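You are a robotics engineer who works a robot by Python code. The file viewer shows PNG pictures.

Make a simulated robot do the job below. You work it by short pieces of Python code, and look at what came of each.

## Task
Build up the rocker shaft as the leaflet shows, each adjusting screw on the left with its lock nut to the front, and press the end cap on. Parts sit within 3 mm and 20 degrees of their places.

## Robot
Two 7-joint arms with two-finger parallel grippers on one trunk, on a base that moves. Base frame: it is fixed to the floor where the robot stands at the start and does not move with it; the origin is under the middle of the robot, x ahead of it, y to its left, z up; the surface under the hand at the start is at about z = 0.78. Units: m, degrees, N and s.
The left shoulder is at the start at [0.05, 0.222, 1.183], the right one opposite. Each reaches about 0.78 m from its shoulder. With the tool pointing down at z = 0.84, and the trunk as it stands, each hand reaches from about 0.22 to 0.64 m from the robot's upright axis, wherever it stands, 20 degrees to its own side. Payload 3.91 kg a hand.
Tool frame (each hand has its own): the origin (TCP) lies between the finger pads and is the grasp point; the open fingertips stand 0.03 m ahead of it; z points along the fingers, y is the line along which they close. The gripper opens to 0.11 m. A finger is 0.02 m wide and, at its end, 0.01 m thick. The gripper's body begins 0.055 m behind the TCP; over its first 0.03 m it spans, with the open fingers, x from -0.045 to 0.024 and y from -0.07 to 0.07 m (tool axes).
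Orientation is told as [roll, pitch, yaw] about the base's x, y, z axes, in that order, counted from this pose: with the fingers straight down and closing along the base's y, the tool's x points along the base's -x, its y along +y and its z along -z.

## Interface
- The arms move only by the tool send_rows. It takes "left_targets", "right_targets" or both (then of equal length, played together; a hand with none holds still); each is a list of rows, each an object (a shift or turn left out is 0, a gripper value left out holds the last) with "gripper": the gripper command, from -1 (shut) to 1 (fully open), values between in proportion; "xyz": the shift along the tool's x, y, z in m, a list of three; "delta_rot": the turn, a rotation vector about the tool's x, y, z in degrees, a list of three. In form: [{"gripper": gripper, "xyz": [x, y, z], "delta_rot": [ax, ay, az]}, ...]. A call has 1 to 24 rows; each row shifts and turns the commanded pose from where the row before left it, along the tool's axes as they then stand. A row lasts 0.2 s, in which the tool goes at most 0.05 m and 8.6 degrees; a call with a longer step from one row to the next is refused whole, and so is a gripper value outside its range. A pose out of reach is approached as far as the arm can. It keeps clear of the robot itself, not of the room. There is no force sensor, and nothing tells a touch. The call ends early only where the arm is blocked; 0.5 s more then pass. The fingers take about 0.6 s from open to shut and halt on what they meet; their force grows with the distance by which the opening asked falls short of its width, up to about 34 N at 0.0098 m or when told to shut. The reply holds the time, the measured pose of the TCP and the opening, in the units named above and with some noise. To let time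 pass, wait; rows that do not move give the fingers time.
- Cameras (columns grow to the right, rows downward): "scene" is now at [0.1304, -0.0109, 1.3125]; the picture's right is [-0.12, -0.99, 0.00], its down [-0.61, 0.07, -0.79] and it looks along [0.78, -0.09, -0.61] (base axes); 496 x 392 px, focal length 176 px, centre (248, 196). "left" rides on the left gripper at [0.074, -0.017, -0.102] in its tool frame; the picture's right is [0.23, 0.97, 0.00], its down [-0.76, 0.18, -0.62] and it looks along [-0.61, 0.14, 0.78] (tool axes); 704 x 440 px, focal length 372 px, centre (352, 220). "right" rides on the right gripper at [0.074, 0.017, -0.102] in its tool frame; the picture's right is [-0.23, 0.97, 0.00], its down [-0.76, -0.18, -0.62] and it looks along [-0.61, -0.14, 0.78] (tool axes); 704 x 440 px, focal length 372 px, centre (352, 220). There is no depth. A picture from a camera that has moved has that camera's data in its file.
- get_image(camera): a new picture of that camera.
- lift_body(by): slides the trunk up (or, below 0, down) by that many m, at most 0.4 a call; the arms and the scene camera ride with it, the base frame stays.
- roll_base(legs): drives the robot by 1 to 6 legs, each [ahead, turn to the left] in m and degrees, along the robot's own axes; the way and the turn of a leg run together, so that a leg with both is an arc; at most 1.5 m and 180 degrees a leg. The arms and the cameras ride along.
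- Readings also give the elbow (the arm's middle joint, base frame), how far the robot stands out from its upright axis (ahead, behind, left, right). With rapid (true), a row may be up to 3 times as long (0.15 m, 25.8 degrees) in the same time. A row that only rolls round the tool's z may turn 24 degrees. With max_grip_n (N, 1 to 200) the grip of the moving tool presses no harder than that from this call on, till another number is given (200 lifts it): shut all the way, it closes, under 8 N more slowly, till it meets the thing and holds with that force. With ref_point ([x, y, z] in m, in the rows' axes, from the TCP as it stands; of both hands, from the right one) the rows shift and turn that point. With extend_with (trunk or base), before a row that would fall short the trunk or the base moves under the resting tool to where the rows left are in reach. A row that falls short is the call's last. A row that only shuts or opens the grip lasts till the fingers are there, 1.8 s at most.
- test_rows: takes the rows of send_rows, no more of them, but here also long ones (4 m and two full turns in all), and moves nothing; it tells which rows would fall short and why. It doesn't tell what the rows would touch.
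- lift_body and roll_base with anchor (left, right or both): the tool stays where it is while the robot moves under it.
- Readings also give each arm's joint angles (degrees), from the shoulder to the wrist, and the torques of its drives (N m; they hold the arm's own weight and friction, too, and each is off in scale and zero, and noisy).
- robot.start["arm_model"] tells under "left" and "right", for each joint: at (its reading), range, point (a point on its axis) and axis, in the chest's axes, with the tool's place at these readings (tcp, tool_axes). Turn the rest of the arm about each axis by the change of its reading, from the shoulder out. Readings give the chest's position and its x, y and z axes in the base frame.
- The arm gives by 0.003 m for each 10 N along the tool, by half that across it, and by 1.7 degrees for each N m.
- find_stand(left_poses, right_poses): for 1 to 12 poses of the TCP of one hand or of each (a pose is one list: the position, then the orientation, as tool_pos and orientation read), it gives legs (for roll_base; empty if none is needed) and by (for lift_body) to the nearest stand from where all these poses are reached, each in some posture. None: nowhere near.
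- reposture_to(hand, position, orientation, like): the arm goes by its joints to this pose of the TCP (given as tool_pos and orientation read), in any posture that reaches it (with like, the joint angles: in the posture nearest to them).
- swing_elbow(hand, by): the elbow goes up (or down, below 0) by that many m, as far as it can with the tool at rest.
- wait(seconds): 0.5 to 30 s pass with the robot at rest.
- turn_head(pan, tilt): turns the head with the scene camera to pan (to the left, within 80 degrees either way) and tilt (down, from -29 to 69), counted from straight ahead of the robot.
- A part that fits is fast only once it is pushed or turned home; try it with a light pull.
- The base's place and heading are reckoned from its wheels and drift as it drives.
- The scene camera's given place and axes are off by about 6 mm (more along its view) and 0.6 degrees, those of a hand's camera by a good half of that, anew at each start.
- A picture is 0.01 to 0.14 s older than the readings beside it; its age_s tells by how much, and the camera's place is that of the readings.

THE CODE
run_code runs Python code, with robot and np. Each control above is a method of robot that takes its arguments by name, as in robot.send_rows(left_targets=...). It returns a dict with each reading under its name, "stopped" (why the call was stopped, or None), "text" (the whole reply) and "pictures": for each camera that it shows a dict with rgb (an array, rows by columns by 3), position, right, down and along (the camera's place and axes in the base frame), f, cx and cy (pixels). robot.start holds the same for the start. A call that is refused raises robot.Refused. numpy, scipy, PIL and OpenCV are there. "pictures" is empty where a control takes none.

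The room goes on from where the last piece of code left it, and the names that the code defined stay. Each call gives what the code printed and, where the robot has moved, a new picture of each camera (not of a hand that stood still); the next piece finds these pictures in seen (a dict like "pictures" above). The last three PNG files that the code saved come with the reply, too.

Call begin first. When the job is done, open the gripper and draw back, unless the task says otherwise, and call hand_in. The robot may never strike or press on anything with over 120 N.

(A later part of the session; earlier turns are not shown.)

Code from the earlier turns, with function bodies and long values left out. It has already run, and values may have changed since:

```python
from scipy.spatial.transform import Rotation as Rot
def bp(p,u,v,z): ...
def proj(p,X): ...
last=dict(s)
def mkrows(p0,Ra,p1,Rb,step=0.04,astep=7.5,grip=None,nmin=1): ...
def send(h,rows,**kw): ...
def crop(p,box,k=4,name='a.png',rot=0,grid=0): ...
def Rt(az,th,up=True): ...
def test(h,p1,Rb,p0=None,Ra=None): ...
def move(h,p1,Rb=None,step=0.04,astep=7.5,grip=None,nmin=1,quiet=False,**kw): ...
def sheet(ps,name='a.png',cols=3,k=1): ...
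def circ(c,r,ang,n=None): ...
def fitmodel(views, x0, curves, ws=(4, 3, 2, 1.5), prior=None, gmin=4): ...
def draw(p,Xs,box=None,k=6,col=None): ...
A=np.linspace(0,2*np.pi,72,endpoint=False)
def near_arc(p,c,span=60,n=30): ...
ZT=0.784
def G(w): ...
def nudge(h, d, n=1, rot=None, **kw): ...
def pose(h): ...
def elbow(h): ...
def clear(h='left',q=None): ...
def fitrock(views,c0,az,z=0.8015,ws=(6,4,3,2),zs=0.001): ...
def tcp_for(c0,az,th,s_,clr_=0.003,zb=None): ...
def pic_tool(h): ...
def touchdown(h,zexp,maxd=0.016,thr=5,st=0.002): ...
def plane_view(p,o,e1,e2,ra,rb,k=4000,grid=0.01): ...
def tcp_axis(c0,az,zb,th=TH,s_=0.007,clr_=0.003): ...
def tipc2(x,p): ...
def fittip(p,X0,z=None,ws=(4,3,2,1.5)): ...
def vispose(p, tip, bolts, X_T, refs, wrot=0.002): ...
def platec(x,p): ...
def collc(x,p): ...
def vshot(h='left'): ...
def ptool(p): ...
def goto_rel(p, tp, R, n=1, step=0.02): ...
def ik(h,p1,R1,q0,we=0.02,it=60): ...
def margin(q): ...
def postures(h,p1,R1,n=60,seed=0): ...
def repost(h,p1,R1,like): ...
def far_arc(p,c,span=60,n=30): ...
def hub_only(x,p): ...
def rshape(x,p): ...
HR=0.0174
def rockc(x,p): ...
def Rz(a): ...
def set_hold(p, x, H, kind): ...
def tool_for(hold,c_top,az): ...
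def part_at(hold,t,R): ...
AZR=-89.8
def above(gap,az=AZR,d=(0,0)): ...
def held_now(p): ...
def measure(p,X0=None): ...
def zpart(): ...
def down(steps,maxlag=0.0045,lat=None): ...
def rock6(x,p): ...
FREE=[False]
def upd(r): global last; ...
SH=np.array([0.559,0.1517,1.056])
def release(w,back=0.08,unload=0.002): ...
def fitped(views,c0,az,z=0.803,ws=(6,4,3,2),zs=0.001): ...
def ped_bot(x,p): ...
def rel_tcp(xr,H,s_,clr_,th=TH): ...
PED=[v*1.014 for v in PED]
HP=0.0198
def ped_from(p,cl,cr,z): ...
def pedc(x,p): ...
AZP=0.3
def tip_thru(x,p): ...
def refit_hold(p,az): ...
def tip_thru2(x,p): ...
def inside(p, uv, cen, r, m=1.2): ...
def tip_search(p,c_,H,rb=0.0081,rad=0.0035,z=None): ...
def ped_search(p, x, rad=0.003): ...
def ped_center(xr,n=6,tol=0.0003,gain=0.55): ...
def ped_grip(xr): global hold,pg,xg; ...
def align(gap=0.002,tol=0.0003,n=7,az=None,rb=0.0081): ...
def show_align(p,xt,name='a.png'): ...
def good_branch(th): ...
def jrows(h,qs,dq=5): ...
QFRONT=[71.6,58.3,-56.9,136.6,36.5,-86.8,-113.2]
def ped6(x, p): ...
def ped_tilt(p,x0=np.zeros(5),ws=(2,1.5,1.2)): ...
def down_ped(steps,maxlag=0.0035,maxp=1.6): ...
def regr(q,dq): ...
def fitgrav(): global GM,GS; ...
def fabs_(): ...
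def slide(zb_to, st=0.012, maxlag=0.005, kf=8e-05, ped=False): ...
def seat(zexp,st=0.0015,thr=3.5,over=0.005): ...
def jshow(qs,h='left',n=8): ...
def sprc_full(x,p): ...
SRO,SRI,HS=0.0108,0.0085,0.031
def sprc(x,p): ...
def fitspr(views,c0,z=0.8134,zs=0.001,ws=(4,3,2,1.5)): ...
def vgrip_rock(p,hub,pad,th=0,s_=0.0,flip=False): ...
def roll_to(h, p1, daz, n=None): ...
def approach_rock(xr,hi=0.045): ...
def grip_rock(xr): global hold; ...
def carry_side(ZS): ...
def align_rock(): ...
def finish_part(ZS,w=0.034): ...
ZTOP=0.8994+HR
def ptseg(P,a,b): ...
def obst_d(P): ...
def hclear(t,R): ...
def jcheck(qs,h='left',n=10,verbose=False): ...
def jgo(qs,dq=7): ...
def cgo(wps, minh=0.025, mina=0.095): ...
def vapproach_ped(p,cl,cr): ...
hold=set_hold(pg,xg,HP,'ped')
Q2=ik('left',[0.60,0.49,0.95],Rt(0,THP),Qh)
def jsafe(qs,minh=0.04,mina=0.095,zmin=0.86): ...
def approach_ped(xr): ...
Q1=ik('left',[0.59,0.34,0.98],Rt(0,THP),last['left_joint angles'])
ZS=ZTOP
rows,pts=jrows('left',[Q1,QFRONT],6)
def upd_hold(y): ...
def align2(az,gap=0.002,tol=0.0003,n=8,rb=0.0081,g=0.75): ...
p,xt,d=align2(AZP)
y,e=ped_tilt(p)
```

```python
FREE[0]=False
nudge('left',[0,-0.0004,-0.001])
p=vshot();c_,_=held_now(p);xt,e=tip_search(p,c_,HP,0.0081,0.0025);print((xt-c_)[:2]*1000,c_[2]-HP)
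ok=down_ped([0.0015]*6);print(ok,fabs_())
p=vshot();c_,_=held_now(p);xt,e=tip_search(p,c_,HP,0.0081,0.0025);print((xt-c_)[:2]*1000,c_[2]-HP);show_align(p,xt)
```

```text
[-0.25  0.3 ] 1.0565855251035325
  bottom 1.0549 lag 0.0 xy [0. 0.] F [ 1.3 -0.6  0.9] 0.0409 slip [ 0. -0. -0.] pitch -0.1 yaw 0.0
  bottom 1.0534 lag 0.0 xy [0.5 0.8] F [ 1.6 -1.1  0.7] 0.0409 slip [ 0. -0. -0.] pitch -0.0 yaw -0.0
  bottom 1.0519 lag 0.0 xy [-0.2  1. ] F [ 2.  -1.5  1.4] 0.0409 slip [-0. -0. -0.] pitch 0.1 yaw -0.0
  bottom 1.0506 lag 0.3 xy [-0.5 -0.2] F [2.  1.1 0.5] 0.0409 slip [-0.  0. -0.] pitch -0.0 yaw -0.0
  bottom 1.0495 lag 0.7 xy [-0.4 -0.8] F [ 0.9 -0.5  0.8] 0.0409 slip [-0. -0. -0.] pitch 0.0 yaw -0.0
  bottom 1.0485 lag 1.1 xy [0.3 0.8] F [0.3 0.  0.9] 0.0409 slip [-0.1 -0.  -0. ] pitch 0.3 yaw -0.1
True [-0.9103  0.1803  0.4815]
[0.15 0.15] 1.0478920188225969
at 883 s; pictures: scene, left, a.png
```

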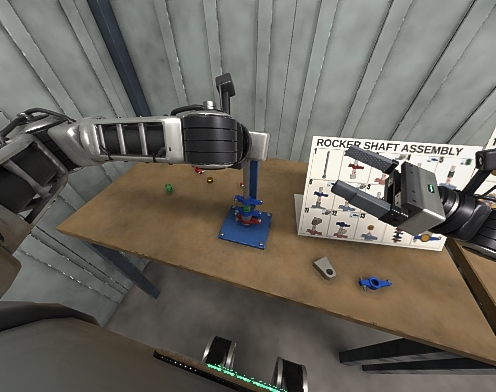

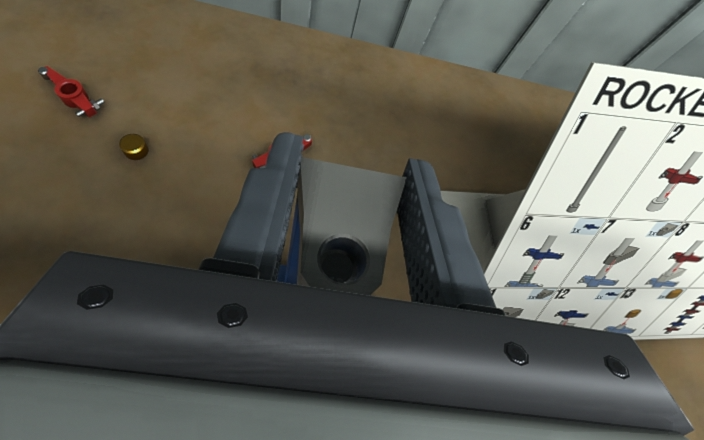

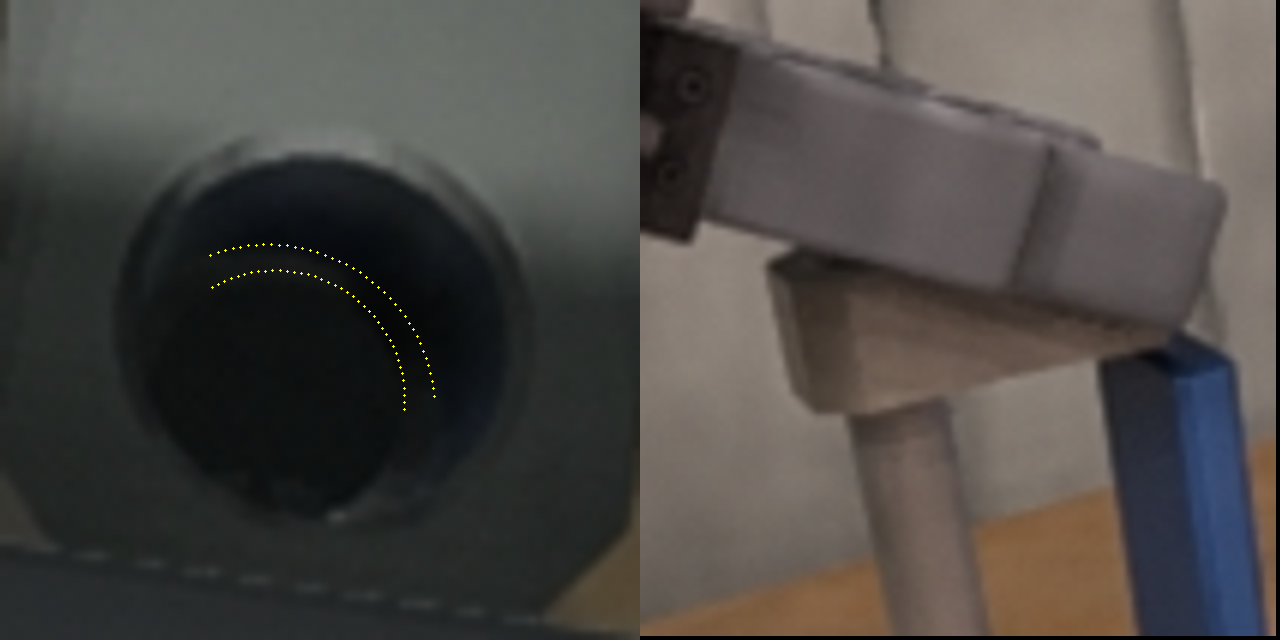

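```python
ok=down_ped([0.0015]*4+[0.002]*3+[0.004]*3);print(ok,fabs_())
```

```text
bottom 1.0462 lag -0.6 xy [-0.9 -0.5] F [-0.5 -0.2  1.1] 0.0409 slip [-0. -0. -0.] pitch -0.0 yaw -0.0
  bottom 1.0453 lag -0.0 xy [-0.7 -0.3] F [ 0.3 -0.7  0.5] 0.0409 slip [-0. -0. -0.] pitch -0.1 yaw -0.0
  bottom 1.0434 lag -0.4 xy [-0.  -0.4] F [ 0.4 -1.   0.6] 0.0409 slip [-0. -0. -0.] pitch -0.1 yaw -0.0
  bottom 1.0425 lag 0.1 xy [ 0.  -0.4] F [ 1.2 -1.4  0.3] 0.0409 slip [-0. -0. -0.] pitch -0.1 yaw -0.0
  bottom 1.0399 lag -0.4 xy [-0.9  0.3] F [ 1.2 -1.4  0.6] 0.0409 slip [-0. -0. -0.] pitch -0.1 yaw -0.0
  bottom 1.0374 lag -0.9 xy [ 0.6 -0.8] F [ 1.4 -1.4  0.1] 0.0409 slip [-0.  -0.  -0.3] pitch 0.3 yaw -0.0
  bottom 1.0362 lag -0.1 xy [ 0.4 -0.6] F [ 0.5 -1.1  0.9] 0.0409 slip [ 0. -0.  0.] pitch -0.3 yaw -0.0
  bottom 1.0319 lag -0.4 xy [ 0.3 -1. ] F [ 2.1 -1.6 -0.5] 0.0409 slip [ 0.  -0.  -0.1] pitch 0.3 yaw -0.1
  bottom 1.0276 lag -0.8 xy [ 0.3 -0.9] F [ 2.1 -1.2  0.3] 0.0409 slip [ 0.  -0.   0.1] pitch -0.6 yaw 0.0
  bottom 1.0227 lag -1.6 xy [ 0.2 -0.1] F [ 1.6 -1.   0.1] 0.0409 slip [0. 0. 0.] pitch -1.0 yaw 0.1
True [-0.2997  0.0704  0.287 ]
at 889 s; pictures: scene, left
```

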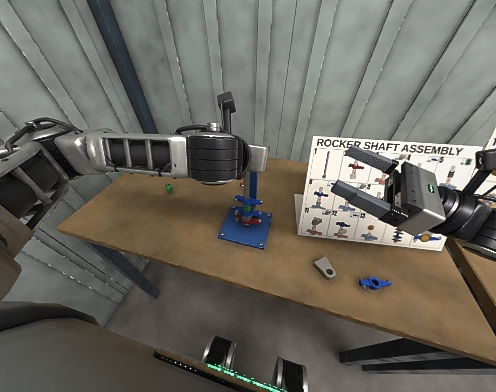

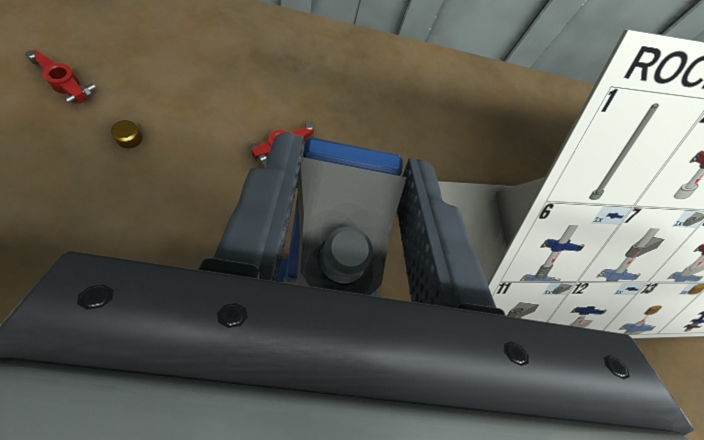

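```python
ok=slide(ZS+0.006,ped=True);print(ok)
if ok: zb=seat(ZS);print(zb)
```

```text
bottom 1.0127 lag 2.0 xy [-0.  -0.3] F [-1.1  2.4  1.2] 0.0409 slip [0.  0.  0.1] pitch -0.8
  bottom 0.9994 lag -1.3 xy [0.1 0.1] F [-0.9  0.2  0.4] 0.0409 slip [ 0.1 -0.   0.1] pitch -0.8
  bottom 0.9879 lag 0.5 xy [-0.2 -0.3] F [1.2 1.  0.9] 0.0409 slip [0.1 0.  0. ] pitch -0.7
  bottom 0.9746 lag -1.3 xy [ 0.  -0.3] F [1.  2.5 1.8] 0.0409 slip [0.1 0.  0. ] pitch -1.1
  bottom 0.9632 lag 0.6 xy [-0.3 -0.4] F [1.8 1.  1.6] 0.0409 slip [0.1 0.  0. ] pitch -0.8
  bottom 0.9507 lag -0.4 xy [-0.  -0.1] F [1.3 1.1 1. ] 0.0409 slip [0.1 0.  0. ] pitch -0.9
  bottom 0.9402 lag 1.5 xy [-0.2 -0.4] F [1.6 1.3 1.2] 0.0409 slip [0.1 0.1 0. ] pitch -0.5
  bottom 0.9286 lag 0.4 xy [-0.9 -0.8] F [2.  1.1 1.3] 0.0409 slip [0.1 0.  0. ] pitch -1.0
  bottom 0.9231 lag 0.3 xy [-0.5 -1.1] F [3.  1.4 0.6] 0.0409 slip [0.1 0.  0. ] pitch -0.7
True
  seat: bottom 0.9210 (4.2 mm over) [2.1 1.  1.2]
  seat: bottom 0.9197 (2.9 mm over) [1.4 1.4 1.9]
  seat: bottom 0.9182 (1.4 mm over) [1.9 1.2 1.4]
  seat: bottom 0.9168 (-0.0 mm over) [1.7 1.3 2. ]
  seat: bottom 0.9172 (0.4 mm over) [1.  1.8 5.2]
0.9172268712161291
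at 899 s; pictures: scene, left
```

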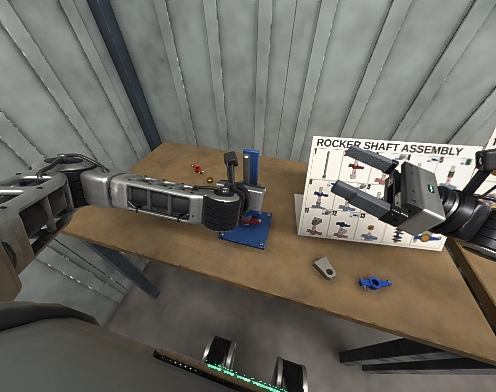

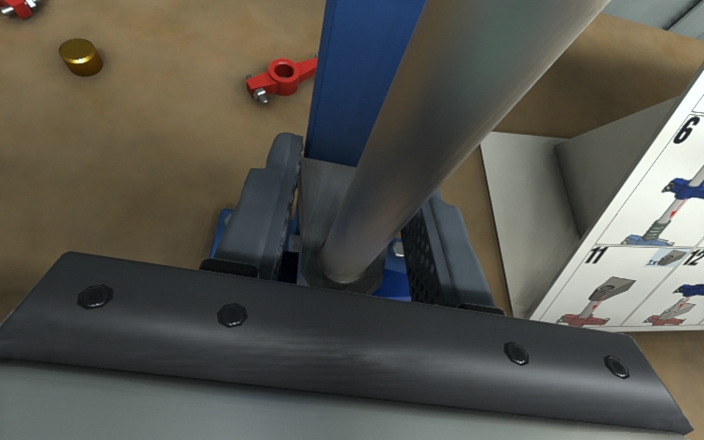

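```python
print(last['left_joint angles'])
t,R=pose('left');dd=-R[:,2]+[0,0,0.15];dd/=np.linalg.norm(dd);txt=test('left',t+dd*0.08,R);print(txt)
if txt.startswith('every'):
    release(0.052,0.08)
ZTOP=0.9172+HP
print(pose('left')[0],last['left_joint angles'])
p=vshot();u,v=proj(p,[SH[0],SH[1],0.92]).astype(int);crop(p,(u-100,v-80,u+100,v+80),4,'a.png')
```

```text
[66.6, 40.0, -92.2, 127.2, 3.7, -86.2, -88.9]
every row is in reach
open 0.0518
[0.5075 0.1526 0.9889] [69.6, 40.3, -90.9, 142.8, 7.9, -101.4, -88.1]
at 902 s; pictures: scene, left, a.png
```

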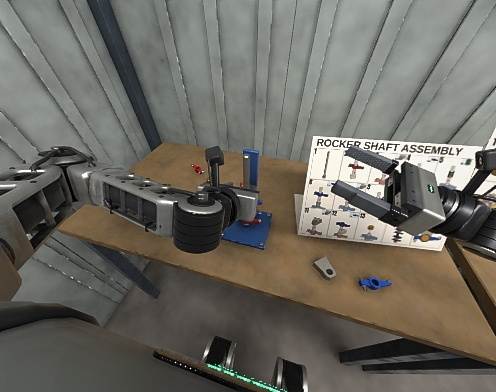

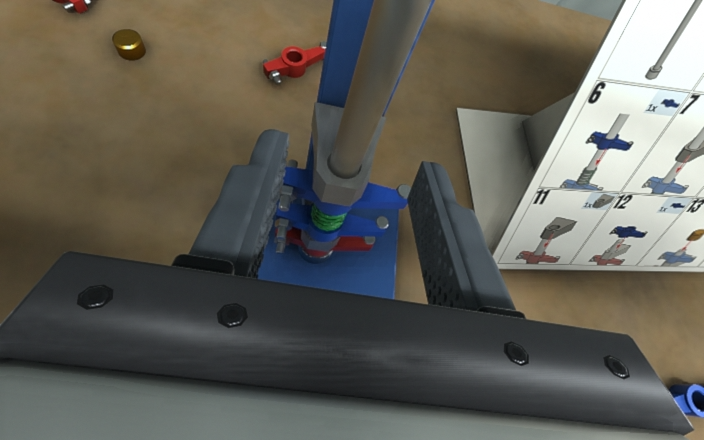

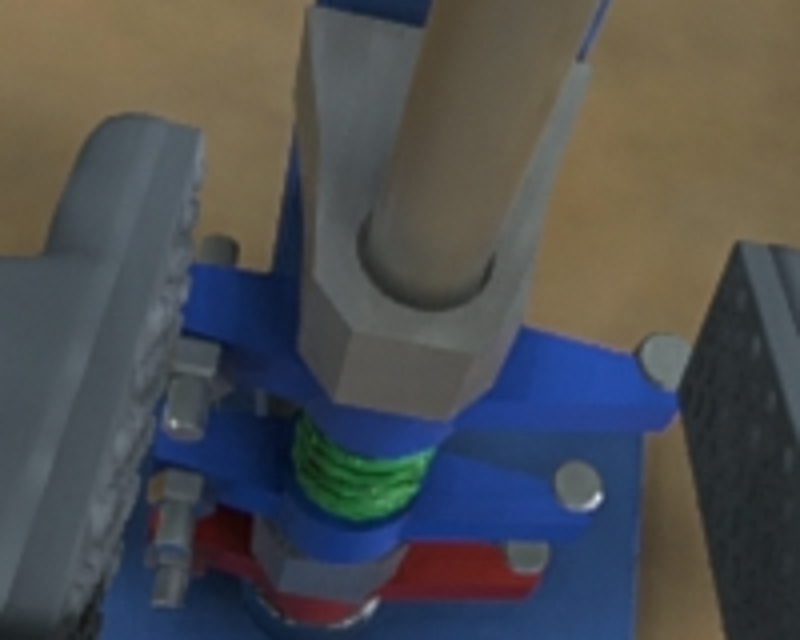

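```python
t,R=pose('left')
print(test('left',t+[0,0.16,0.0],R))
tp,Rg=tcp_axis(red3,red3[3]*1000,ZT)
for m in postures('left',tp,Rg,30)[:8]: print(m,clear('left',m[1]))
print(hclear(tp,Rg))
tp1,Rg1=tcp_axis(red1,red1[3]*1000,ZT)
print('red1');
for th in (50,35,20):
    tp1,Rg1=tcp_for(red1,red1[3]*1000,th,0.003)
    for m in postures('left',tp1,Rg1,20)[:3]: print(th,m)
```

```text
left hand would fall short: row 1, 2 (row 1: joint 4 at its end (1 is at the shoulder); short by 0.066 m and 0.0 degrees; the last pose is in reach with the trunk moved by 0.05 m; with extend_with the robot looks for a place from which the rows are in reach)
(42.80237679507426, array([  72.,   28., -104.,   45.,  -30.,   31.,  -75.]), array([0.41, 0.38, 1.06])) (0.167, 'fore', 'plateL')
(42.77086195992655, array([ 68.,  28., -93.,  45., -43.,  33., -70.]), array([0.41, 0.38, 1.05])) (0.162, 'fore', 'plateL')
(42.7558536478092, array([ 51.,  22., -42.,  45., -94.,  50., -60.]), array([0.38, 0.36, 0.99])) (0.164, 'fore', 'plateL')
(42.74770074664835, array([ 58.,  27., -67.,  45., -71.,  41., -62.]), array([0.39, 0.38, 1.02])) (0.165, 'fore', 'plateL')
(41.9566063223039, array([  48.,   19.,  -33.,   45., -102.,   53.,  -61.]), array([0.38, 0.35, 0.98])) (0.159, 'fore', 'plateL')
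(41.37000178032556, array([ 48.,  18., -31.,  45.,  76., -54., 119.]), array([0.38, 0.34, 0.97])) (0.155, 'fore', 'plateL')
(28.236908282746143, array([  45.,    5.,    4.,   45., -134.,   66.,  -68.]), array([0.38, 0.29, 0.96])) (0.145, 'fore', 'plateL')
(14.526682675764192, array([  82.,   23., -132.,   45.,   12.,   29.,  -95.]), array([0.43, 0.37, 1.1 ])) (0.161, 'fore', 'plateL')
(0.071, 'stack')
red1
50 (15.88184117626098, array([62., -2., 48., 18., 88., 44., 69.]), array([0.43, 0.27, 1.03]))
50 (15.800183412447065, array([  60.,    1.,   23.,   18.,  -68.,  -48., -110.]), array([0.42, 0.28, 1.02]))
50 (15.797121309220131, array([ 59.,   5.,   1.,  18., 133.,  51.,  72.]), array([0.42, 0.29, 1.02]))
at 902 s; pictures: scene
```

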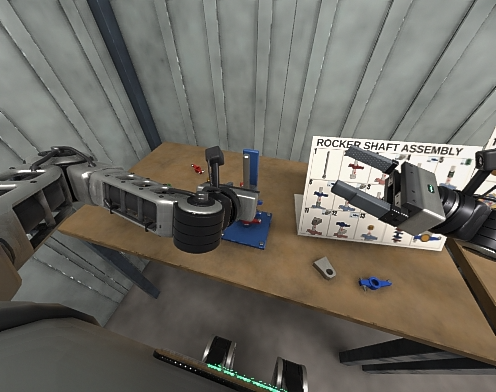

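```python
q=last['left_joint angles']
Q1=ik('left',[0.495,0.175,0.995],Rt(-3,48),q)
Q2=ik('left',[0.50,0.27,1.0],Rt(-15,45),Q1)
Q3=ik('left',[0.58,0.40,1.0],Rt(-20,50),Q2)
Q4=ik('left',[0.66,0.36,0.97],Rt(-50,50),[68,50,-85,70,-43,50,-70])
Q5=ik('left',tp+[0,0,0.06],Rg,[68,28,-93,45,-43,33,-70])
jcheck([Q1,Q2,Q3,Q4,Q5])
```

```text
Traceback (most recent call last):
  File "code163", line 3, in <module>
    Q2=ik('left',[0.50,0.27,1.0],Rt(-15,45),Q1)
  File "code66", line 6, in ik
    p_,R_,pts,axs=fk(h,q,True)
                  ~~^^^^^^^^^^
  File "code10", line 8, in fk
    Ri=Rot.from_rotvec(a*np.radians(q[i]-m['at'][i])).as_matrix()
                                    ~^^^
IndexError: too many indices for array: array is 0-dimensional, but 1 were indexed
at 902 s; pictures: none, as the robot has not moved
```

```python
for pos in ([0.505,0.18,0.99],[0.51,0.22,0.99],[0.52,0.27,0.99]):
    for az,th in ((0,62),(0,50),(0,40),(-15,55),(-15,40),(-30,55),(-30,40)):
        qq=ik('left',pos,Rt(az,th),q);print(pos,az,th,None if qq is None else np.round(qq),hclear(pos,Rt(az,th)))
```

```text
[0.505, 0.18, 0.99] 0 62 None (0.012, 'shaft')
[0.505, 0.18, 0.99] 0 50 [ 72.  48. -83. 144.  27. -96. -92.] (0.015, 'shaft')
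[0.505, 0.18, 0.99] 0 40 [ 74.  47. -78. 140.  43. -96. -96.] (0.018, 'shaft')
[0.505, 0.18, 0.99] -15 55 None (0.022, 'shaft')
[0.505, 0.18, 0.99] -15 40 [  78.   56.  -81.  140.   47.  -79. -110.] (0.026, 'stack')
[0.505, 0.18, 0.99] -30 55 [  78.   69.  -92.  144.   29.  -51. -116.] (0.027, 'stack')
[0.505, 0.18, 0.99] -30 40 [  82.   62.  -86.  139.   55.  -64. -128.] (0.023, 'stack')
[0.51, 0.22, 0.99] 0 62 None (0.027, 'shaft')
[0.51, 0.22, 0.99] 0 50 None (0.025, 'stack')
[0.51, 0.22, 0.99] 0 40 [  75.   57.  -78.  141.   44.  -88. -100.] (0.023, 'stack')
[0.51, 0.22, 0.99] -15 55 None (0.029, 'stack')
[0.51, 0.22, 0.99] -15 40 [  79.   65.  -82.  140.   50.  -72. -117.] (0.026, 'stack')
[0.51, 0.22, 0.99] -30 55 [  79.   78.  -93.  142.   35.  -42. -125.] (0.033, 'stack')
[0.51, 0.22, 0.99] -30 40 [  83.   71.  -87.  137.   60.  -58. -137.] (0.031, 'stack')
[0.52, 0.27, 0.99] 0 62 None (0.053, 'stack')
[0.52, 0.27, 0.99] 0 50 [  74.   72.  -84.  143.   31.  -74. -102.] (0.05, 'stack')
[0.52, 0.27, 0.99] 0 40 [  76.   69.  -79.  139.   47.  -78. -108.] (0.048, 'stack')
[0.52, 0.27, 0.99] -15 55 [  75.   82.  -89.  142.   28.  -50. -113.] (0.048, 'stack')
[0.52, 0.27, 0.99] -15 40 [  80.   76.  -83.  137.   55.  -63. -127.] (0.046, 'stack')
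[0.52, 0.27, 0.99] -30 55 [  80.   87.  -93.  137.   48.  -32. -141.] (0.048, 'stack')
[0.52, 0.27, 0.99] -30 40 [  84.   80.  -87.  133.   69.  -52. -151.] (0.047, 'stack')
at 902 s; pictures: none, as the robot has not moved
```

```python
Q1=ik('left',[0.507,0.16,0.99],Rt(0,45),q)
Q2=ik('left',[0.51,0.22,0.99],Rt(0,40),Q1)
Q3=ik('left',[0.54,0.31,1.0],Rt(0,42),Q2)
Q3b=ik('left',[0.62,0.42,0.99],Rt(-10,55),Q3)
Q4=ik('left',[0.68,0.36,0.96],Rt(-50,50),[68,50,-85,70,-43,50,-70])
Q5=ik('left',tp+[0,0,0.06],Rg,[68,28,-93,45,-43,33,-70])
jcheck([Q1,Q2,Q3,Q3b,Q4,Q5])
```

```text
[ 73.  42. -80. 140.  34. -99. -93.] [0.507 0.16  0.99 ] hand (0.017, 'shaft') arm (0.197, 'fore', 'shaft') zmin 0.988 elbow [0.38 0.45 1.09]
[  73.   57.  -76.  141.   44.  -89. -101.] [0.51 0.22 0.99] hand (0.013, 'shaft') arm (0.193, 'fore', 'shaft') zmin 0.989 elbow [0.32 0.5  1.1 ]
[  72.   75.  -73.  135.   50.  -71. -117.] [0.54 0.31 1.  ] hand (0.023, 'stack') arm (0.198, 'fore', 'shaft') zmin 0.990 elbow [0.24 0.54 1.13]
[  67.   84.  -76.  110.   60.  -31. -150.] [0.62 0.42 0.99] hand (0.092, 'stack') arm (0.23, 'fore', 'shaft') zmin 0.987 elbow [0.2  0.55 1.14]
[ 80.  62. -88.  76. -52.  46. -57.] [0.68 0.36 0.96] hand (0.14, 'stack') arm (0.301, 'fore', 'plateL') zmin 0.960 elbow [0.3  0.51 1.13]
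[ 77.  34. -99.  56. -46.  32. -59.] [0.756 0.215 0.874] hand (0.071, 'stack') arm (0.168, 'fore', 'plateL') zmin 0.874 elbow [0.4  0.41 1.09]
at 902 s; pictures: none, as the robot has not moved
```

```python
ok=jgo([Q1,Q2,Q3,Q3b,Q4,Q5],6)
p=vshot();xr,e=fitrock([p],red3[:3],red3[3]*1000,z=0.8);print(ok,xr,e)
draw(p,[k[0] for k in rockc(xr,p)]).save('a.png')
```

```text
[0.508 0.161 0.99 ] [72.4, 41.9, -80.2, 139.8, 34.2, -99.4, -92.8] (0.02, 'shaft') (0.197, 'fore', 'shaft') 0.0518
[0.51  0.22  0.989] [72.2, 57.4, -75.6, 140.6, 44.3, -88.9, -101.6] (0.023, 'stack') (0.199, 'fore', 'shaft') 0.0518
[0.54  0.313 0.999] [70.9, 75.7, -72.2, 134.8, 49.5, -71.0, -117.1] (0.091, 'shaft') (0.23, 'fore', 'shaft') 0.0518
[0.62  0.419 0.991] [65.3, 83.3, -73.2, 110.1, 60.4, -32.2, -150.0] (0.179, 'stack') (0.308, 'fore', 'plateL') 0.0518
[0.678 0.36  0.957] [107.8, 56.6, -133.9, 75.9, -16.7, 36.6, -77.5] (0.142, 'stack') (0.303, 'fore', 'plateL') 0.0518
[0.756 0.217 0.875] [85.9, 31.3, -118.4, 56.0, -20.6, 27.5, -71.4] (0.072, 'stack') (0.168, 'fore', 'plateL') 0.0518
True [ 0.7643  0.2042  0.7972 -0.05  ] 0.1298650502749025
at 914 s; pictures: scene, left, a.png
```

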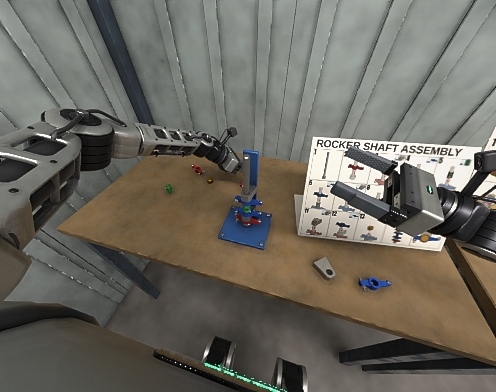

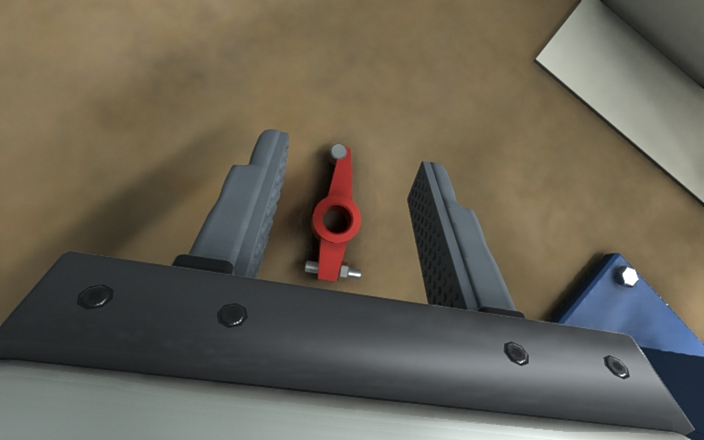

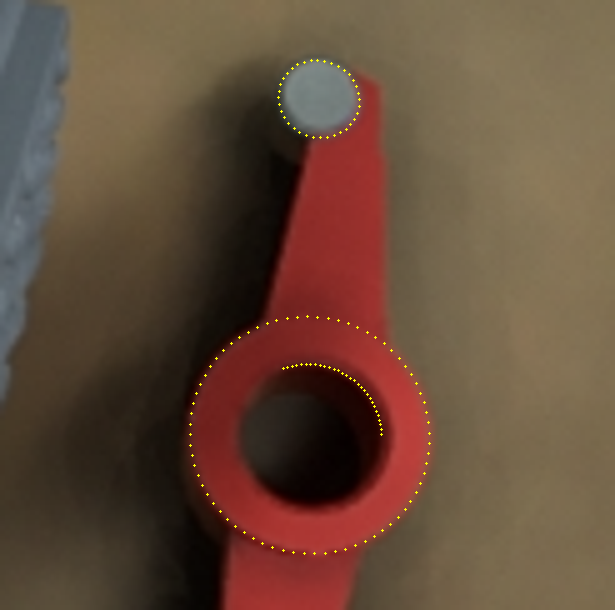

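```python
p,xr=approach_rock(xr,hi=0.035)
print(fabs_())
grip_rock(xr)
```

```text
every row is in reach
left at [0.7544 0.2151 0.8492] err mm [ 0.3 -1.4  0.3] deg [-0.28  0.02 -0.13] open 0.0518 q [80.9, 30.1, -115.3, 52.6, -20.0, 27.4, -74.5]
   min clearance (0.166, 'fore', 'plateL') elbow [0.415  0.3982 1.1025]
[ 0.764   0.2054  0.7978 -0.0503] 0.07783748480375931
[ 0.7632  0.2048  0.7988 -0.0501] 0.12354929314297462
[ 0.7639  0.2038  0.7989 -0.0501] 0.11366755783736235 to go (tool) [0.3919 0.2273 0.6361]
[ 0.44   -0.5277  0.0315]
0.0266 [ 0.7644  0.204   0.7985 -0.0501] 0.07615815927306335
[-0.001  -0.0002  0.023 ] [ 0.7624 -0.0009 -0.647 ]
at 920 s; pictures: scene, left, a.png
```

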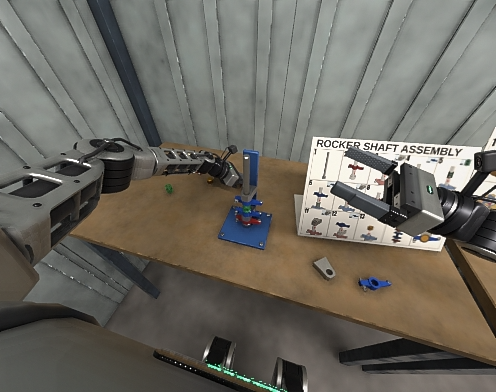

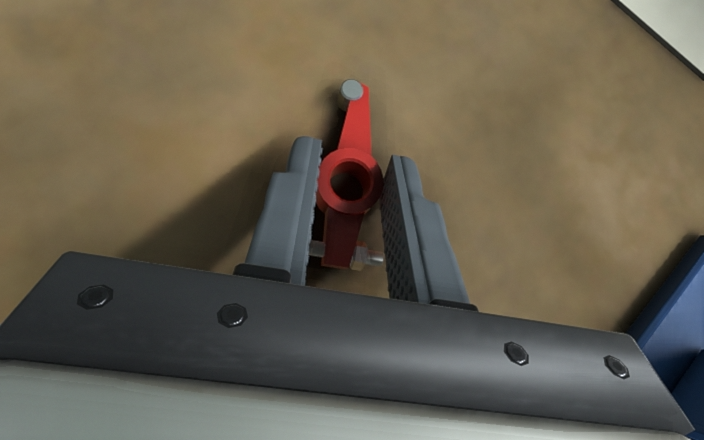

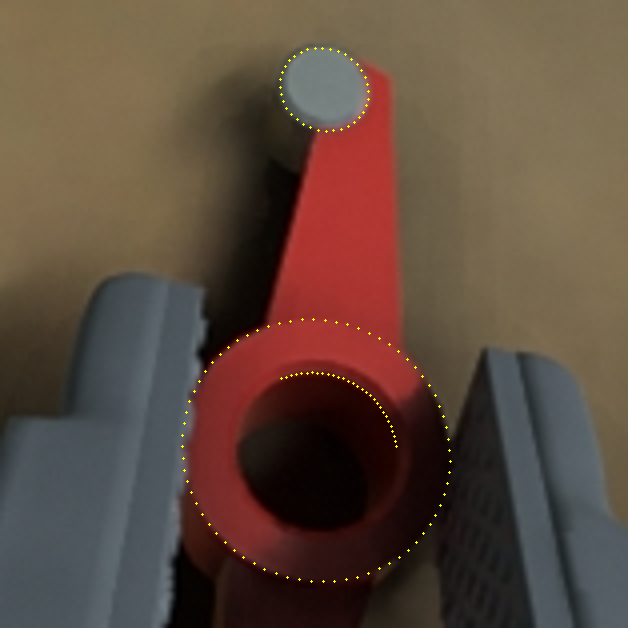

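```python
def carry_side(ZS,via=()):
    nudge('left',[0,0,0.02],3);FREE[0]=True;nudge('left',[0,0,0.06],2)
    tA,RA=above(0.035)
    if not cgo(list(via)+[(tA+[0,0.13,0],RA)],minh=0.04): return False
    move('left',tA,RA)
    txt=test('left',*above(ZS-SH[2]));print(txt);return txt.startswith('every')
def align_rock():
    p=vshot();c_,Rp_=held_now(p)
    xg2,e=fitrock([p],c_,AZR,z=c_[2],zs=1,ws=(3,2,1.5));print('hold check mm',(xg2[:3]-c_)*1000,xg2[3]*1000,e,last['left_opening'])
    if np.linalg.norm(xg2[:3]-c_)>0.0012: print('moved in the grip');return None
    goto_rel(p,*above(0.006),2)
    p,xt,d=align(az=AZR,tol=0.00055,n=10);show_align(p,xt);return d
ZS=ZTOP
if carry_side(ZS,[([0.68,0.33,0.98],Rt(-60,50))]): d=align_rock()
```

```text
[0.678 0.331 0.982] [103.7, 55.0, -122.9, 72.5, -23.8, 46.9, -76.4] (0.119, 'stack') (0.29, 'fore', 'plateL') 0.0266
[0.56  0.299 1.123] [124.9, 62.9, -120.5, 86.3, -27.3, 77.5, -76.6] (0.112, 'plate') (0.339, 'fore', 'plateL') 0.0266
left at [0.5581 0.1669 1.1246] err mm [-0.7 -1.7  0.5] deg [ 0.08  0.12 -0.16] open 0.0266 q [123.3, 51.0, -117.4, 97.4, -26.6, 58.8, -64.2]
every row is in reach
hold check mm [-0.0746  0.096   0.2248] -89.10697081315722 0.07422917211180716 0.0266
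align d mm [-0.8  -0.25 -3.77] rot [-0.02 -0.13 -0.  ] score 1.77 tip [0.5594 0.1514 1.056 ]
align d mm [-0.2  -0.55 -0.03] rot [ 0.05 -0.15  0.03] score 1.76 tip [0.56   0.1516 1.056 ]
align d mm [ 0.65 -0.2  -0.53] rot [ 0.03 -0.19  0.11] score 1.78 tip [0.5601 0.1516 1.056 ]
align d mm [ 0.65 -0.25 -0.53] rot [ 0.03 -0.2   0.1 ] score 1.73 tip [0.56   0.1517 1.056 ]
align d mm [-0.8   0.2  -2.49] rot [ 0.01 -0.11  0.02] score 1.84 tip [0.5587 0.1512 1.056 ]
align d mm [-0.45 -0.45  0.54] rot [ 0.07 -0.2   0.11] score 1.82 tip [0.559  0.1523 1.056 ]
align d mm [-1.05  0.15 -0.66] rot [ 0.07 -0.17  0.15] score 1.84 tip [0.558  0.1518 1.056 ]
align d mm [ 0.35 -0.2   0.91] rot [ 0.02 -0.1  -0.01] score 1.79 tip [0.5579 0.1522 1.056 ]
at 937 s; pictures: scene, left, a.png
```

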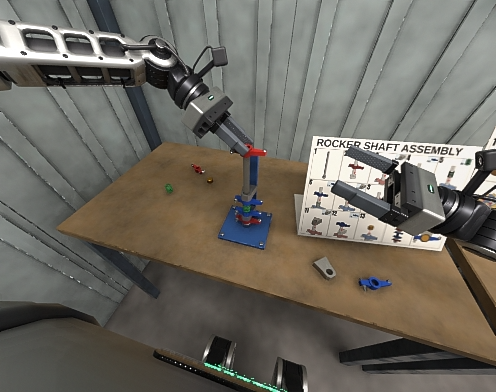

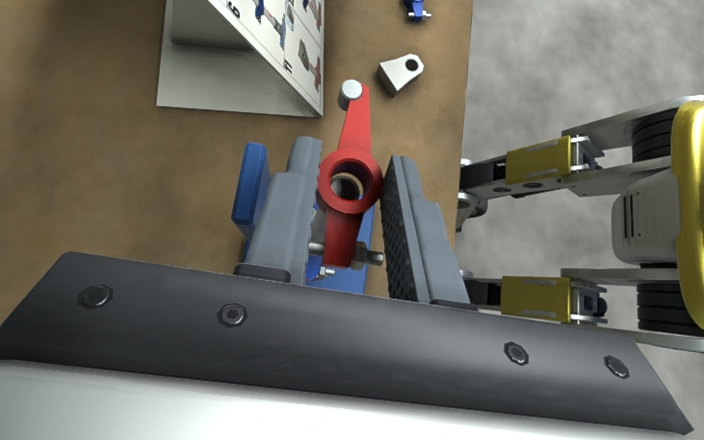

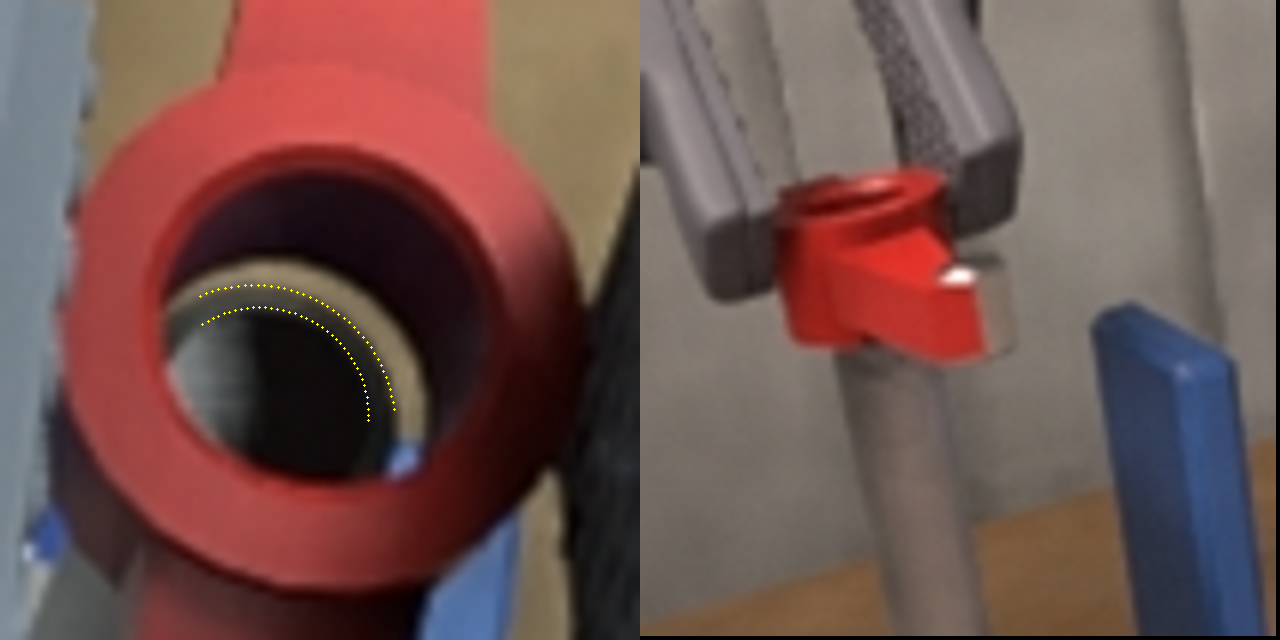

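```python
FREE[0]=False
ok=down([0.002,0.002,0.002,0.002,0.003,0.004,0.006,0.008]);F=fabs_();print(ok,F)
if ok and np.linalg.norm(F)<7: zb=finish_part(ZS)
```

```text
bottom 1.0560 lag 1.0 xy [-2.2  0.8] tilt [0.1 0.1] F [ 0.9 -2.1 -0.2] 0.0266
  bottom 1.0531 lag 0.1 xy [-1.3  0.7] tilt [0.1 0.2] F [ 1.7 -2.1  0.4] 0.0266
  bottom 1.0529 lag 1.9 xy [-1.3 -0.5] tilt [0.1 0.1] F [ 2.3 -3.2  1. ] 0.0266
  bottom 1.0509 lag 1.9 xy [-0.3  0.1] tilt [0.2 0.1] F [ 1.1 -0.8  0.1] 0.0266
  bottom 1.0460 lag 0.0 xy [-1.2 -0.7] tilt [ 0.2 -0.1] F [ 1.  -1.9 -0.4] 0.0266
  bottom 1.0435 lag 1.5 xy [-0.2 -0.3] tilt [0.2 0.1] F [ 1.9 -2.2 -0.9] 0.0266
  bottom 1.0373 lag 1.3 xy [-0.7 -0.7] tilt [-0.   0.1] F [ 2.3 -1.8  0.3] 0.0266
  bottom 1.0290 lag 1.0 xy [-0.5 -1.2] tilt [-0.1  0.2] F [ 4.7 -4.4 -0.2] 0.0266
True [ 2.6406 -2.159   0.0085]
  bottom 1.0180 lag 1.1 xy [0.2 0.7] F [ 3.  -2.   0.7] 0.0266 
  bottom 1.0041 lag -1.9 xy [ 0.2 -0.3] F [ 0.6 -1.   0.4] 0.0266 
  bottom 0.9931 lag 1.0 xy [-0.7  0.3] F [ 1.3 -2.8 -0.2] 0.0266 
  bottom 0.9809 lag -0.2 xy [-0.1 -0.3] F [ 0.9 -3.2 -0.3] 0.0266 
  bottom 0.9679 lag -1.0 xy [ 0.5 -0.5] F [ 0.9 -1.5 -0.3] 0.0266 
  bottom 0.9575 lag 1.6 xy [ 0.  -0.1] F [ 0.  -1.7  0.3] 0.0266 
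  bottom 0.9448 lag -0.7 xy [0.1 0.4] F [ 0.1 -2.4  0.6] 0.0266 
True
  seat: bottom 0.9430 (6.0 mm over) [ 0.3 -2.5  0.1]
  seat: bottom 0.9417 (4.7 mm over) [ 0.2 -2.1  0.7]
  seat: bottom 0.9398 (2.8 mm over) [-0.4  0.1  0.1]
  seat: bottom 0.9376 (0.6 mm over) [ 0.4 -2.2 -0.2]
  seat: bottom 0.9370 (0.0 mm over) [-0.1 -0.2  0.5]
  seat: bottom 0.9370 (-0.0 mm over) [-1.1  1.1  3.2]
  seat: bottom 0.9369 (-0.1 mm over) [-0.7 -0.4  4.3]
0.9369276722189769
open 0.0343
at 955 s; pictures: scene, left, a.png
```

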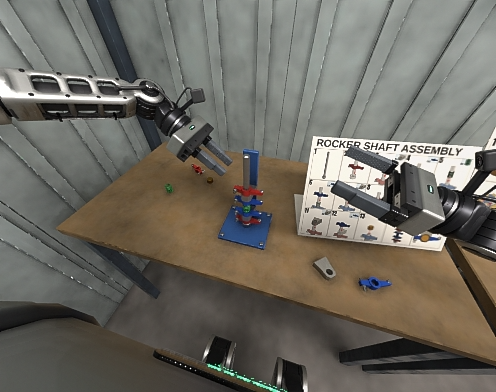

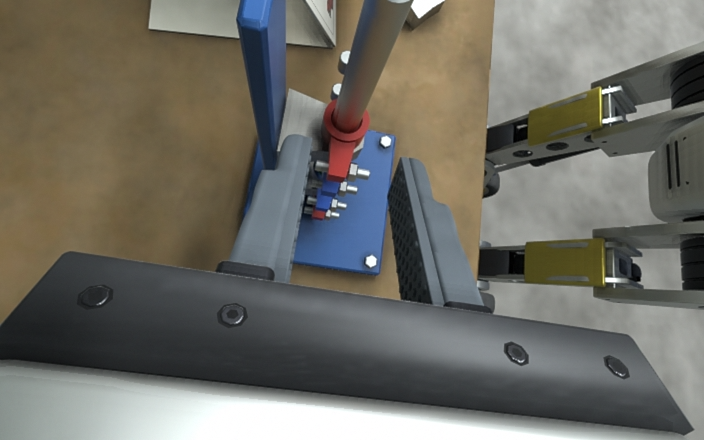

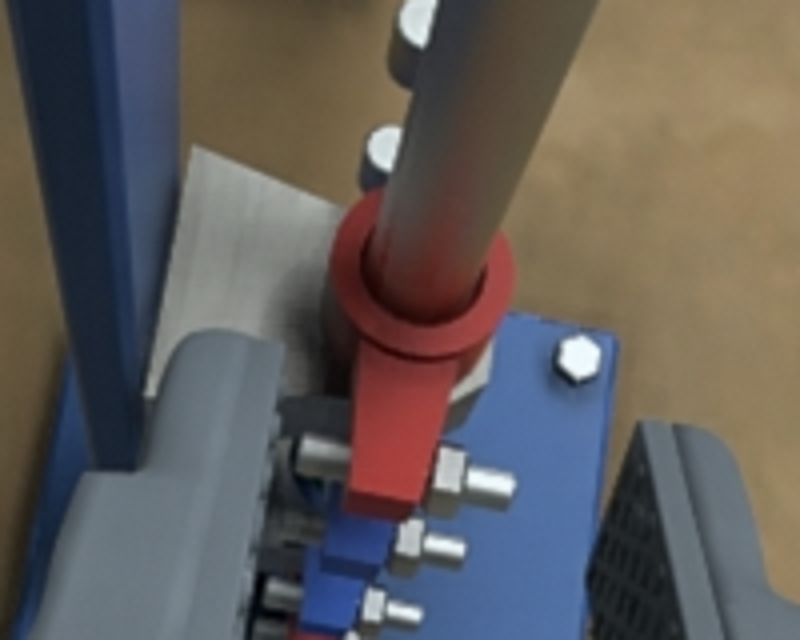

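```python
ZTOP=0.937+HR
xs=np.array([0.6384,0.4957,0.8134]);AZS=-40
tp,Rg=tcp_for(xs,AZS,50,0.008,0.005)
ok=cgo([([0.58,0.36,1.0],Rt(-70,50))],minh=0.02)
send('left',[{'gripper':G(0.046)}])
ok=ok and cgo([(tp+[0,0,0.05],Rg)])
print(test('left',tp,Rg),elbow('left'))
p=vshot();xr,e=fitspr([p],xs,ws=(6,4,3,2));print(xr,e)
draw(p,[k[0] for k in sprc(xr,p)]).save('a.png')
```

```text
[0.58  0.361 1.001] [111.3, 73.3, -122.8, 89.2, -33.6, 57.3, -78.1] (0.134, 'stack') (0.343, 'fore', 'plateL') 0.0343
[0.627 0.504 0.864] [82.5, 68.3, -116.6, 61.6, -12.8, 42.6, -93.5] (0.268, 'stack') (0.421, 'upper', 'shaft') 0.0458
every row is in reach [0.2733 0.528  1.1302]
[0.6373 0.4953 0.8135] 0.25446851812229726
at 960 s; pictures: scene, left, a.png
```

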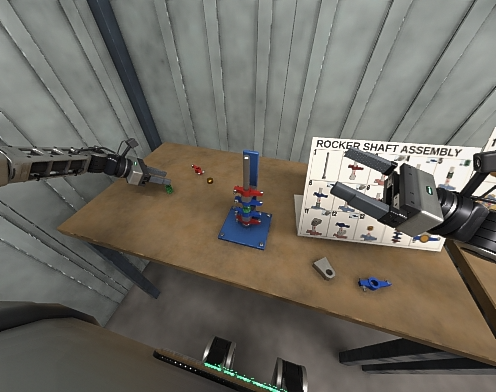

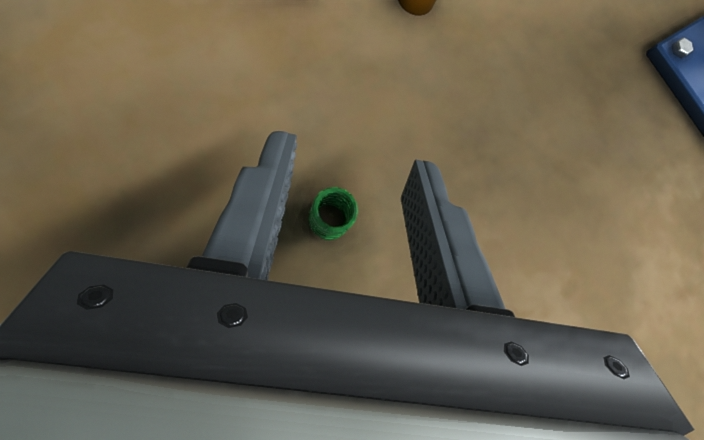

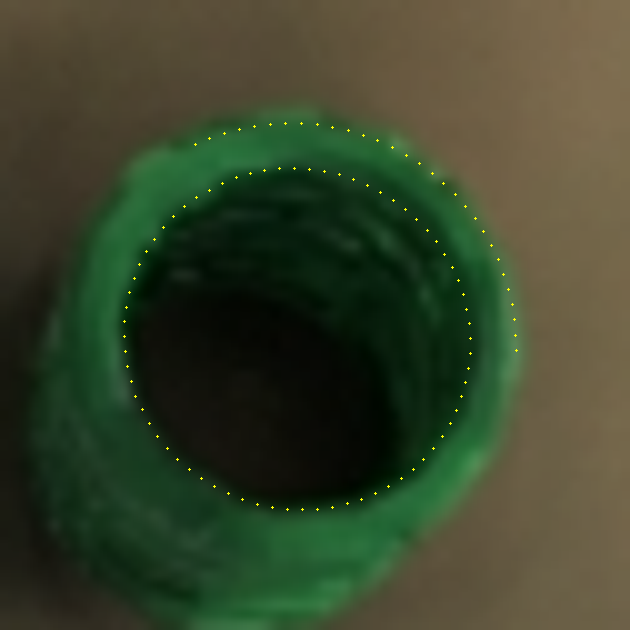

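```python
for dz in (0.014,0):
    tp,Rg=tcp_for(xr,AZS,50,0.008,0.005);goto_rel(p,tp+[0,0,dz],Rg,3)
    p=vshot();xr,e=fitspr([p],xr);print(xr,e)
for i in range(3):
    tp,Rg=tcp_for(xr,AZS,50,0.008,0.005);d=tp-ptool(p)[0];print('to go',Rg.T@d*1000)
    if abs((Rg.T@d)[1])<0.0007 and np.linalg.norm(d)<0.002: break
    goto_rel(p,ptool(p)[0]+0.7*d,Rg);p=vshot();xr,e=fitspr([p],xr)
FREE[0]=False
send('left',[{'gripper':G(0.028)}]);send('left',[{'gripper':-1}],max_grip_n=12)
print(last['left_opening'])
pg=vshot();xg,e=fitspr([pg],xr,zs=0.001,ws=(3,2,1.5));print(xg,e)
xf,e=fitmodel([pg],[*xg,SRO,SRI,0.783],sprc_full,ws=(2,1.5),prior=lambda y:np.array([(y[2]-0.8134)*3000]));print(xf,e)
hold=set_hold(pg,[*xg,AZS/1000],HS,'spring');print(hold)
draw(pg,[k[0] for k in sprc_full(xf,pg)]).save('a.png')
```

```text
[0.636  0.4954 0.8171] 0.2086801478967544
[0.6359 0.4974 0.8157] 0.2775251151329001
to go [ 1.1721 -0.4575 -0.933 ]
0.0222
[0.6359 0.4979 0.8134] 0.2591127892453544
[0.6361 0.4981 0.8134 0.0108 0.0087 0.786 ] 0.22334007422491592
{'t': array([ 0.0086, -0.0007,  0.0119]), 'R': array([[ 0.6438,  0.001 ,  0.7651],
       [ 0.0042, -1.    , -0.0023],
       [ 0.7652,  0.0046, -0.6438]]), 'H': 0.031, 'kind': 'spring'}
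at 965 s; pictures: scene, left, a.png
```

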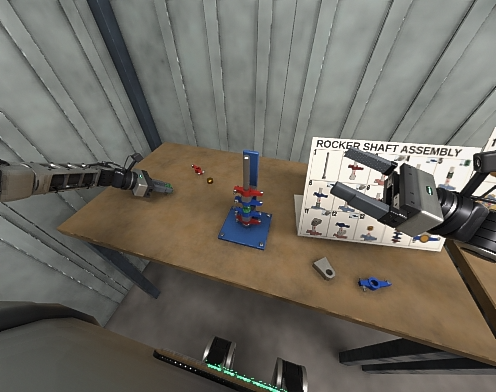

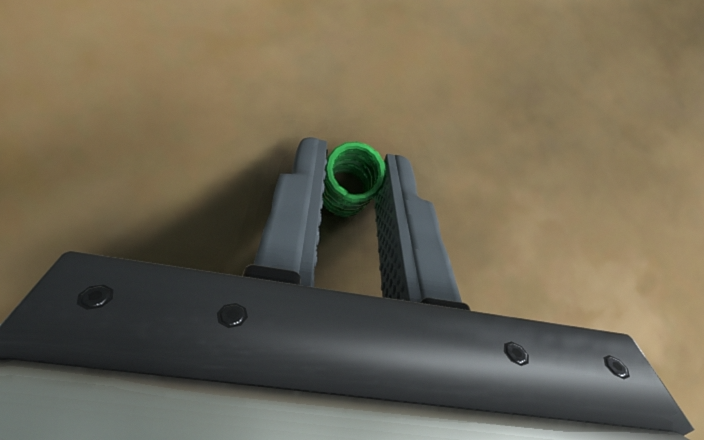

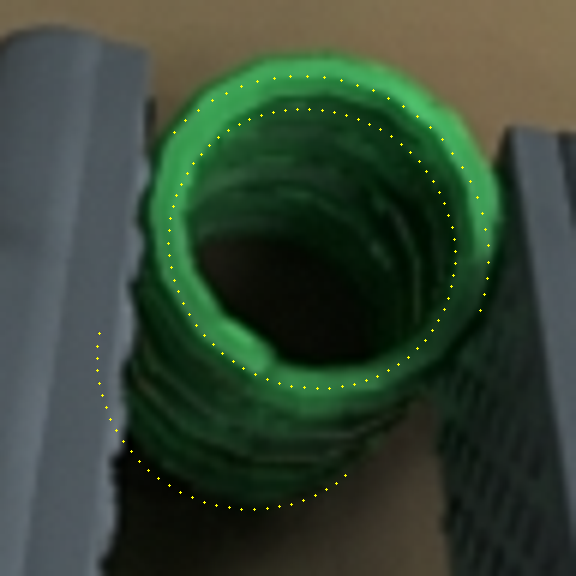

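```python
u0,v0=proj(pg,xg);print(u0,v0)
c0=bp(pg,u0+1.6,v0-2.6,0.8134)
SRO,SRI=0.011,0.0084
def sprc2(x,p):
    c0=np.array(x[:3]);fa=far_arc(p,c0,75);na=near_arc(p,c0,40);cb=c0-[0,0,0.030]
    return [(circ(c0,SRO,fa),circ(c0,0.02,fa)),(circ(c0,SRI,A),circ(c0,0.02,A)),(circ(cb,SRO,na),circ(cb,0.02,na))]
ims=[]
for zs in (0.0005,1):
    xg,e=fitmodel([pg],c0,sprc2,ws=(1.5,1.2,1.2),prior=lambda y:np.array([(y[2]-0.8134)/zs*3]));print(xg,e,set_hold(pg,[*xg,AZS/1000],HS,'spring')['t'])
    ims.append(draw(pg,[k[0] for k in sprc2(xg,pg)],(316,135,396,225),7))
sheet(ims,'a.png',2)
```

```text
354.9468041685472 174.44145967091575
[0.6367 0.4968 0.8134] 0.277106870492284 [ 0.0095 -0.0004  0.0129]
[0.6369 0.4962 0.8118] 0.1464999813518151 [ 0.0086 -0.0001  0.0144]
at 965 s; pictures: a.png
```

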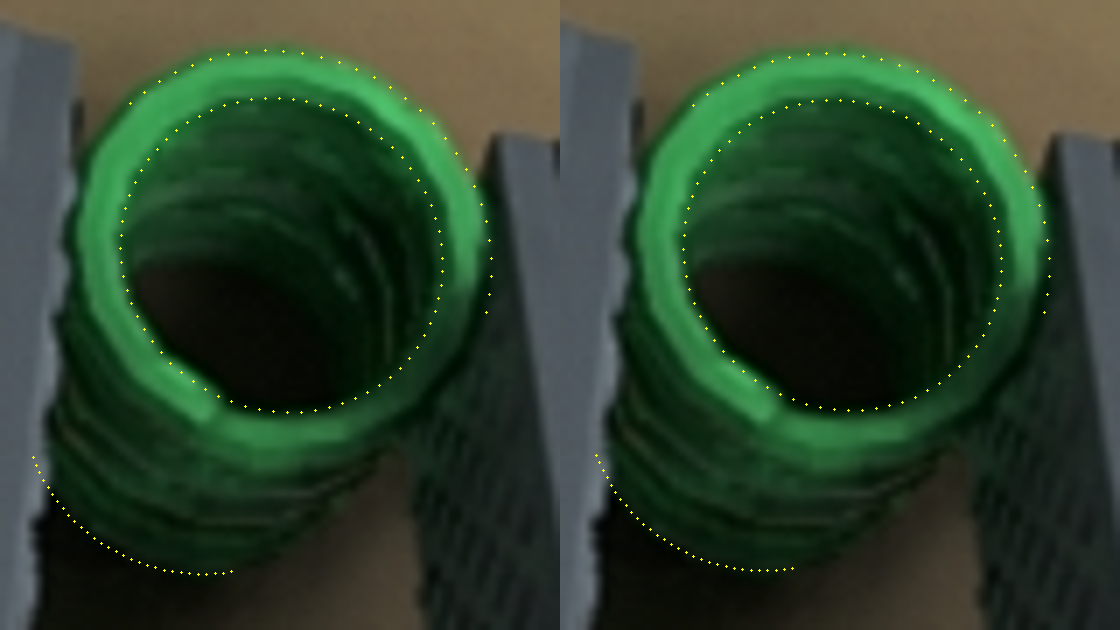

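```python
hold['t']=np.array([0.009,-0.00025,0.0136])
ZS=ZTOP
if carry_side(ZS):
    p=vshot();c_,Rp_=held_now(p)
    xg2,e=fitmodel([p],c_,sprc2,ws=(1.5,1.2),prior=lambda y:np.array([(y[2]-c_[2])*3000]));print('hold check mm',(xg2-c_)*1000,e,last['left_opening'])
    goto_rel(p,*above(0.007),2)
    p,xt,d=align(az=AZR,rb=0.0083,gap=0.0025,tol=0.00055,n=10);show_align(p,xt)
```

```text
[0.557 0.3   1.126] [122.2, 64.1, -115.9, 87.0, -29.3, 78.1, -73.9] (0.114, 'plate') (0.341, 'fore', 'plateL') 0.0222
left at [0.5597 0.1651 1.1237] err mm [ 1.  -2.8 -0.2] deg [-0.38 -0.   -0.44] open 0.0222 q [121.1, 51.6, -114.6, 97.1, -28.1, 59.1, -63.2]
every row is in reach
hold check mm [ 0.1697 -0.2417  0.0749] 0.16694452746230556 0.0222
align d mm [-0.6  -2.45 -4.99] rot [-0.07 -0.28 -0.14] score 1.44 tip [0.5587 0.1513 1.056 ]
align d mm [-0.1  -0.55 -2.13] rot [-0.13 -0.23 -0.06] score 1.60 tip [0.5597 0.1522 1.056 ]
align d mm [ 0.   -0.2   0.36] rot [-0.09 -0.17 -0.07] score 1.55 tip [0.5586 0.151  1.056 ]
at 975 s; pictures: scene, left, a.png
```

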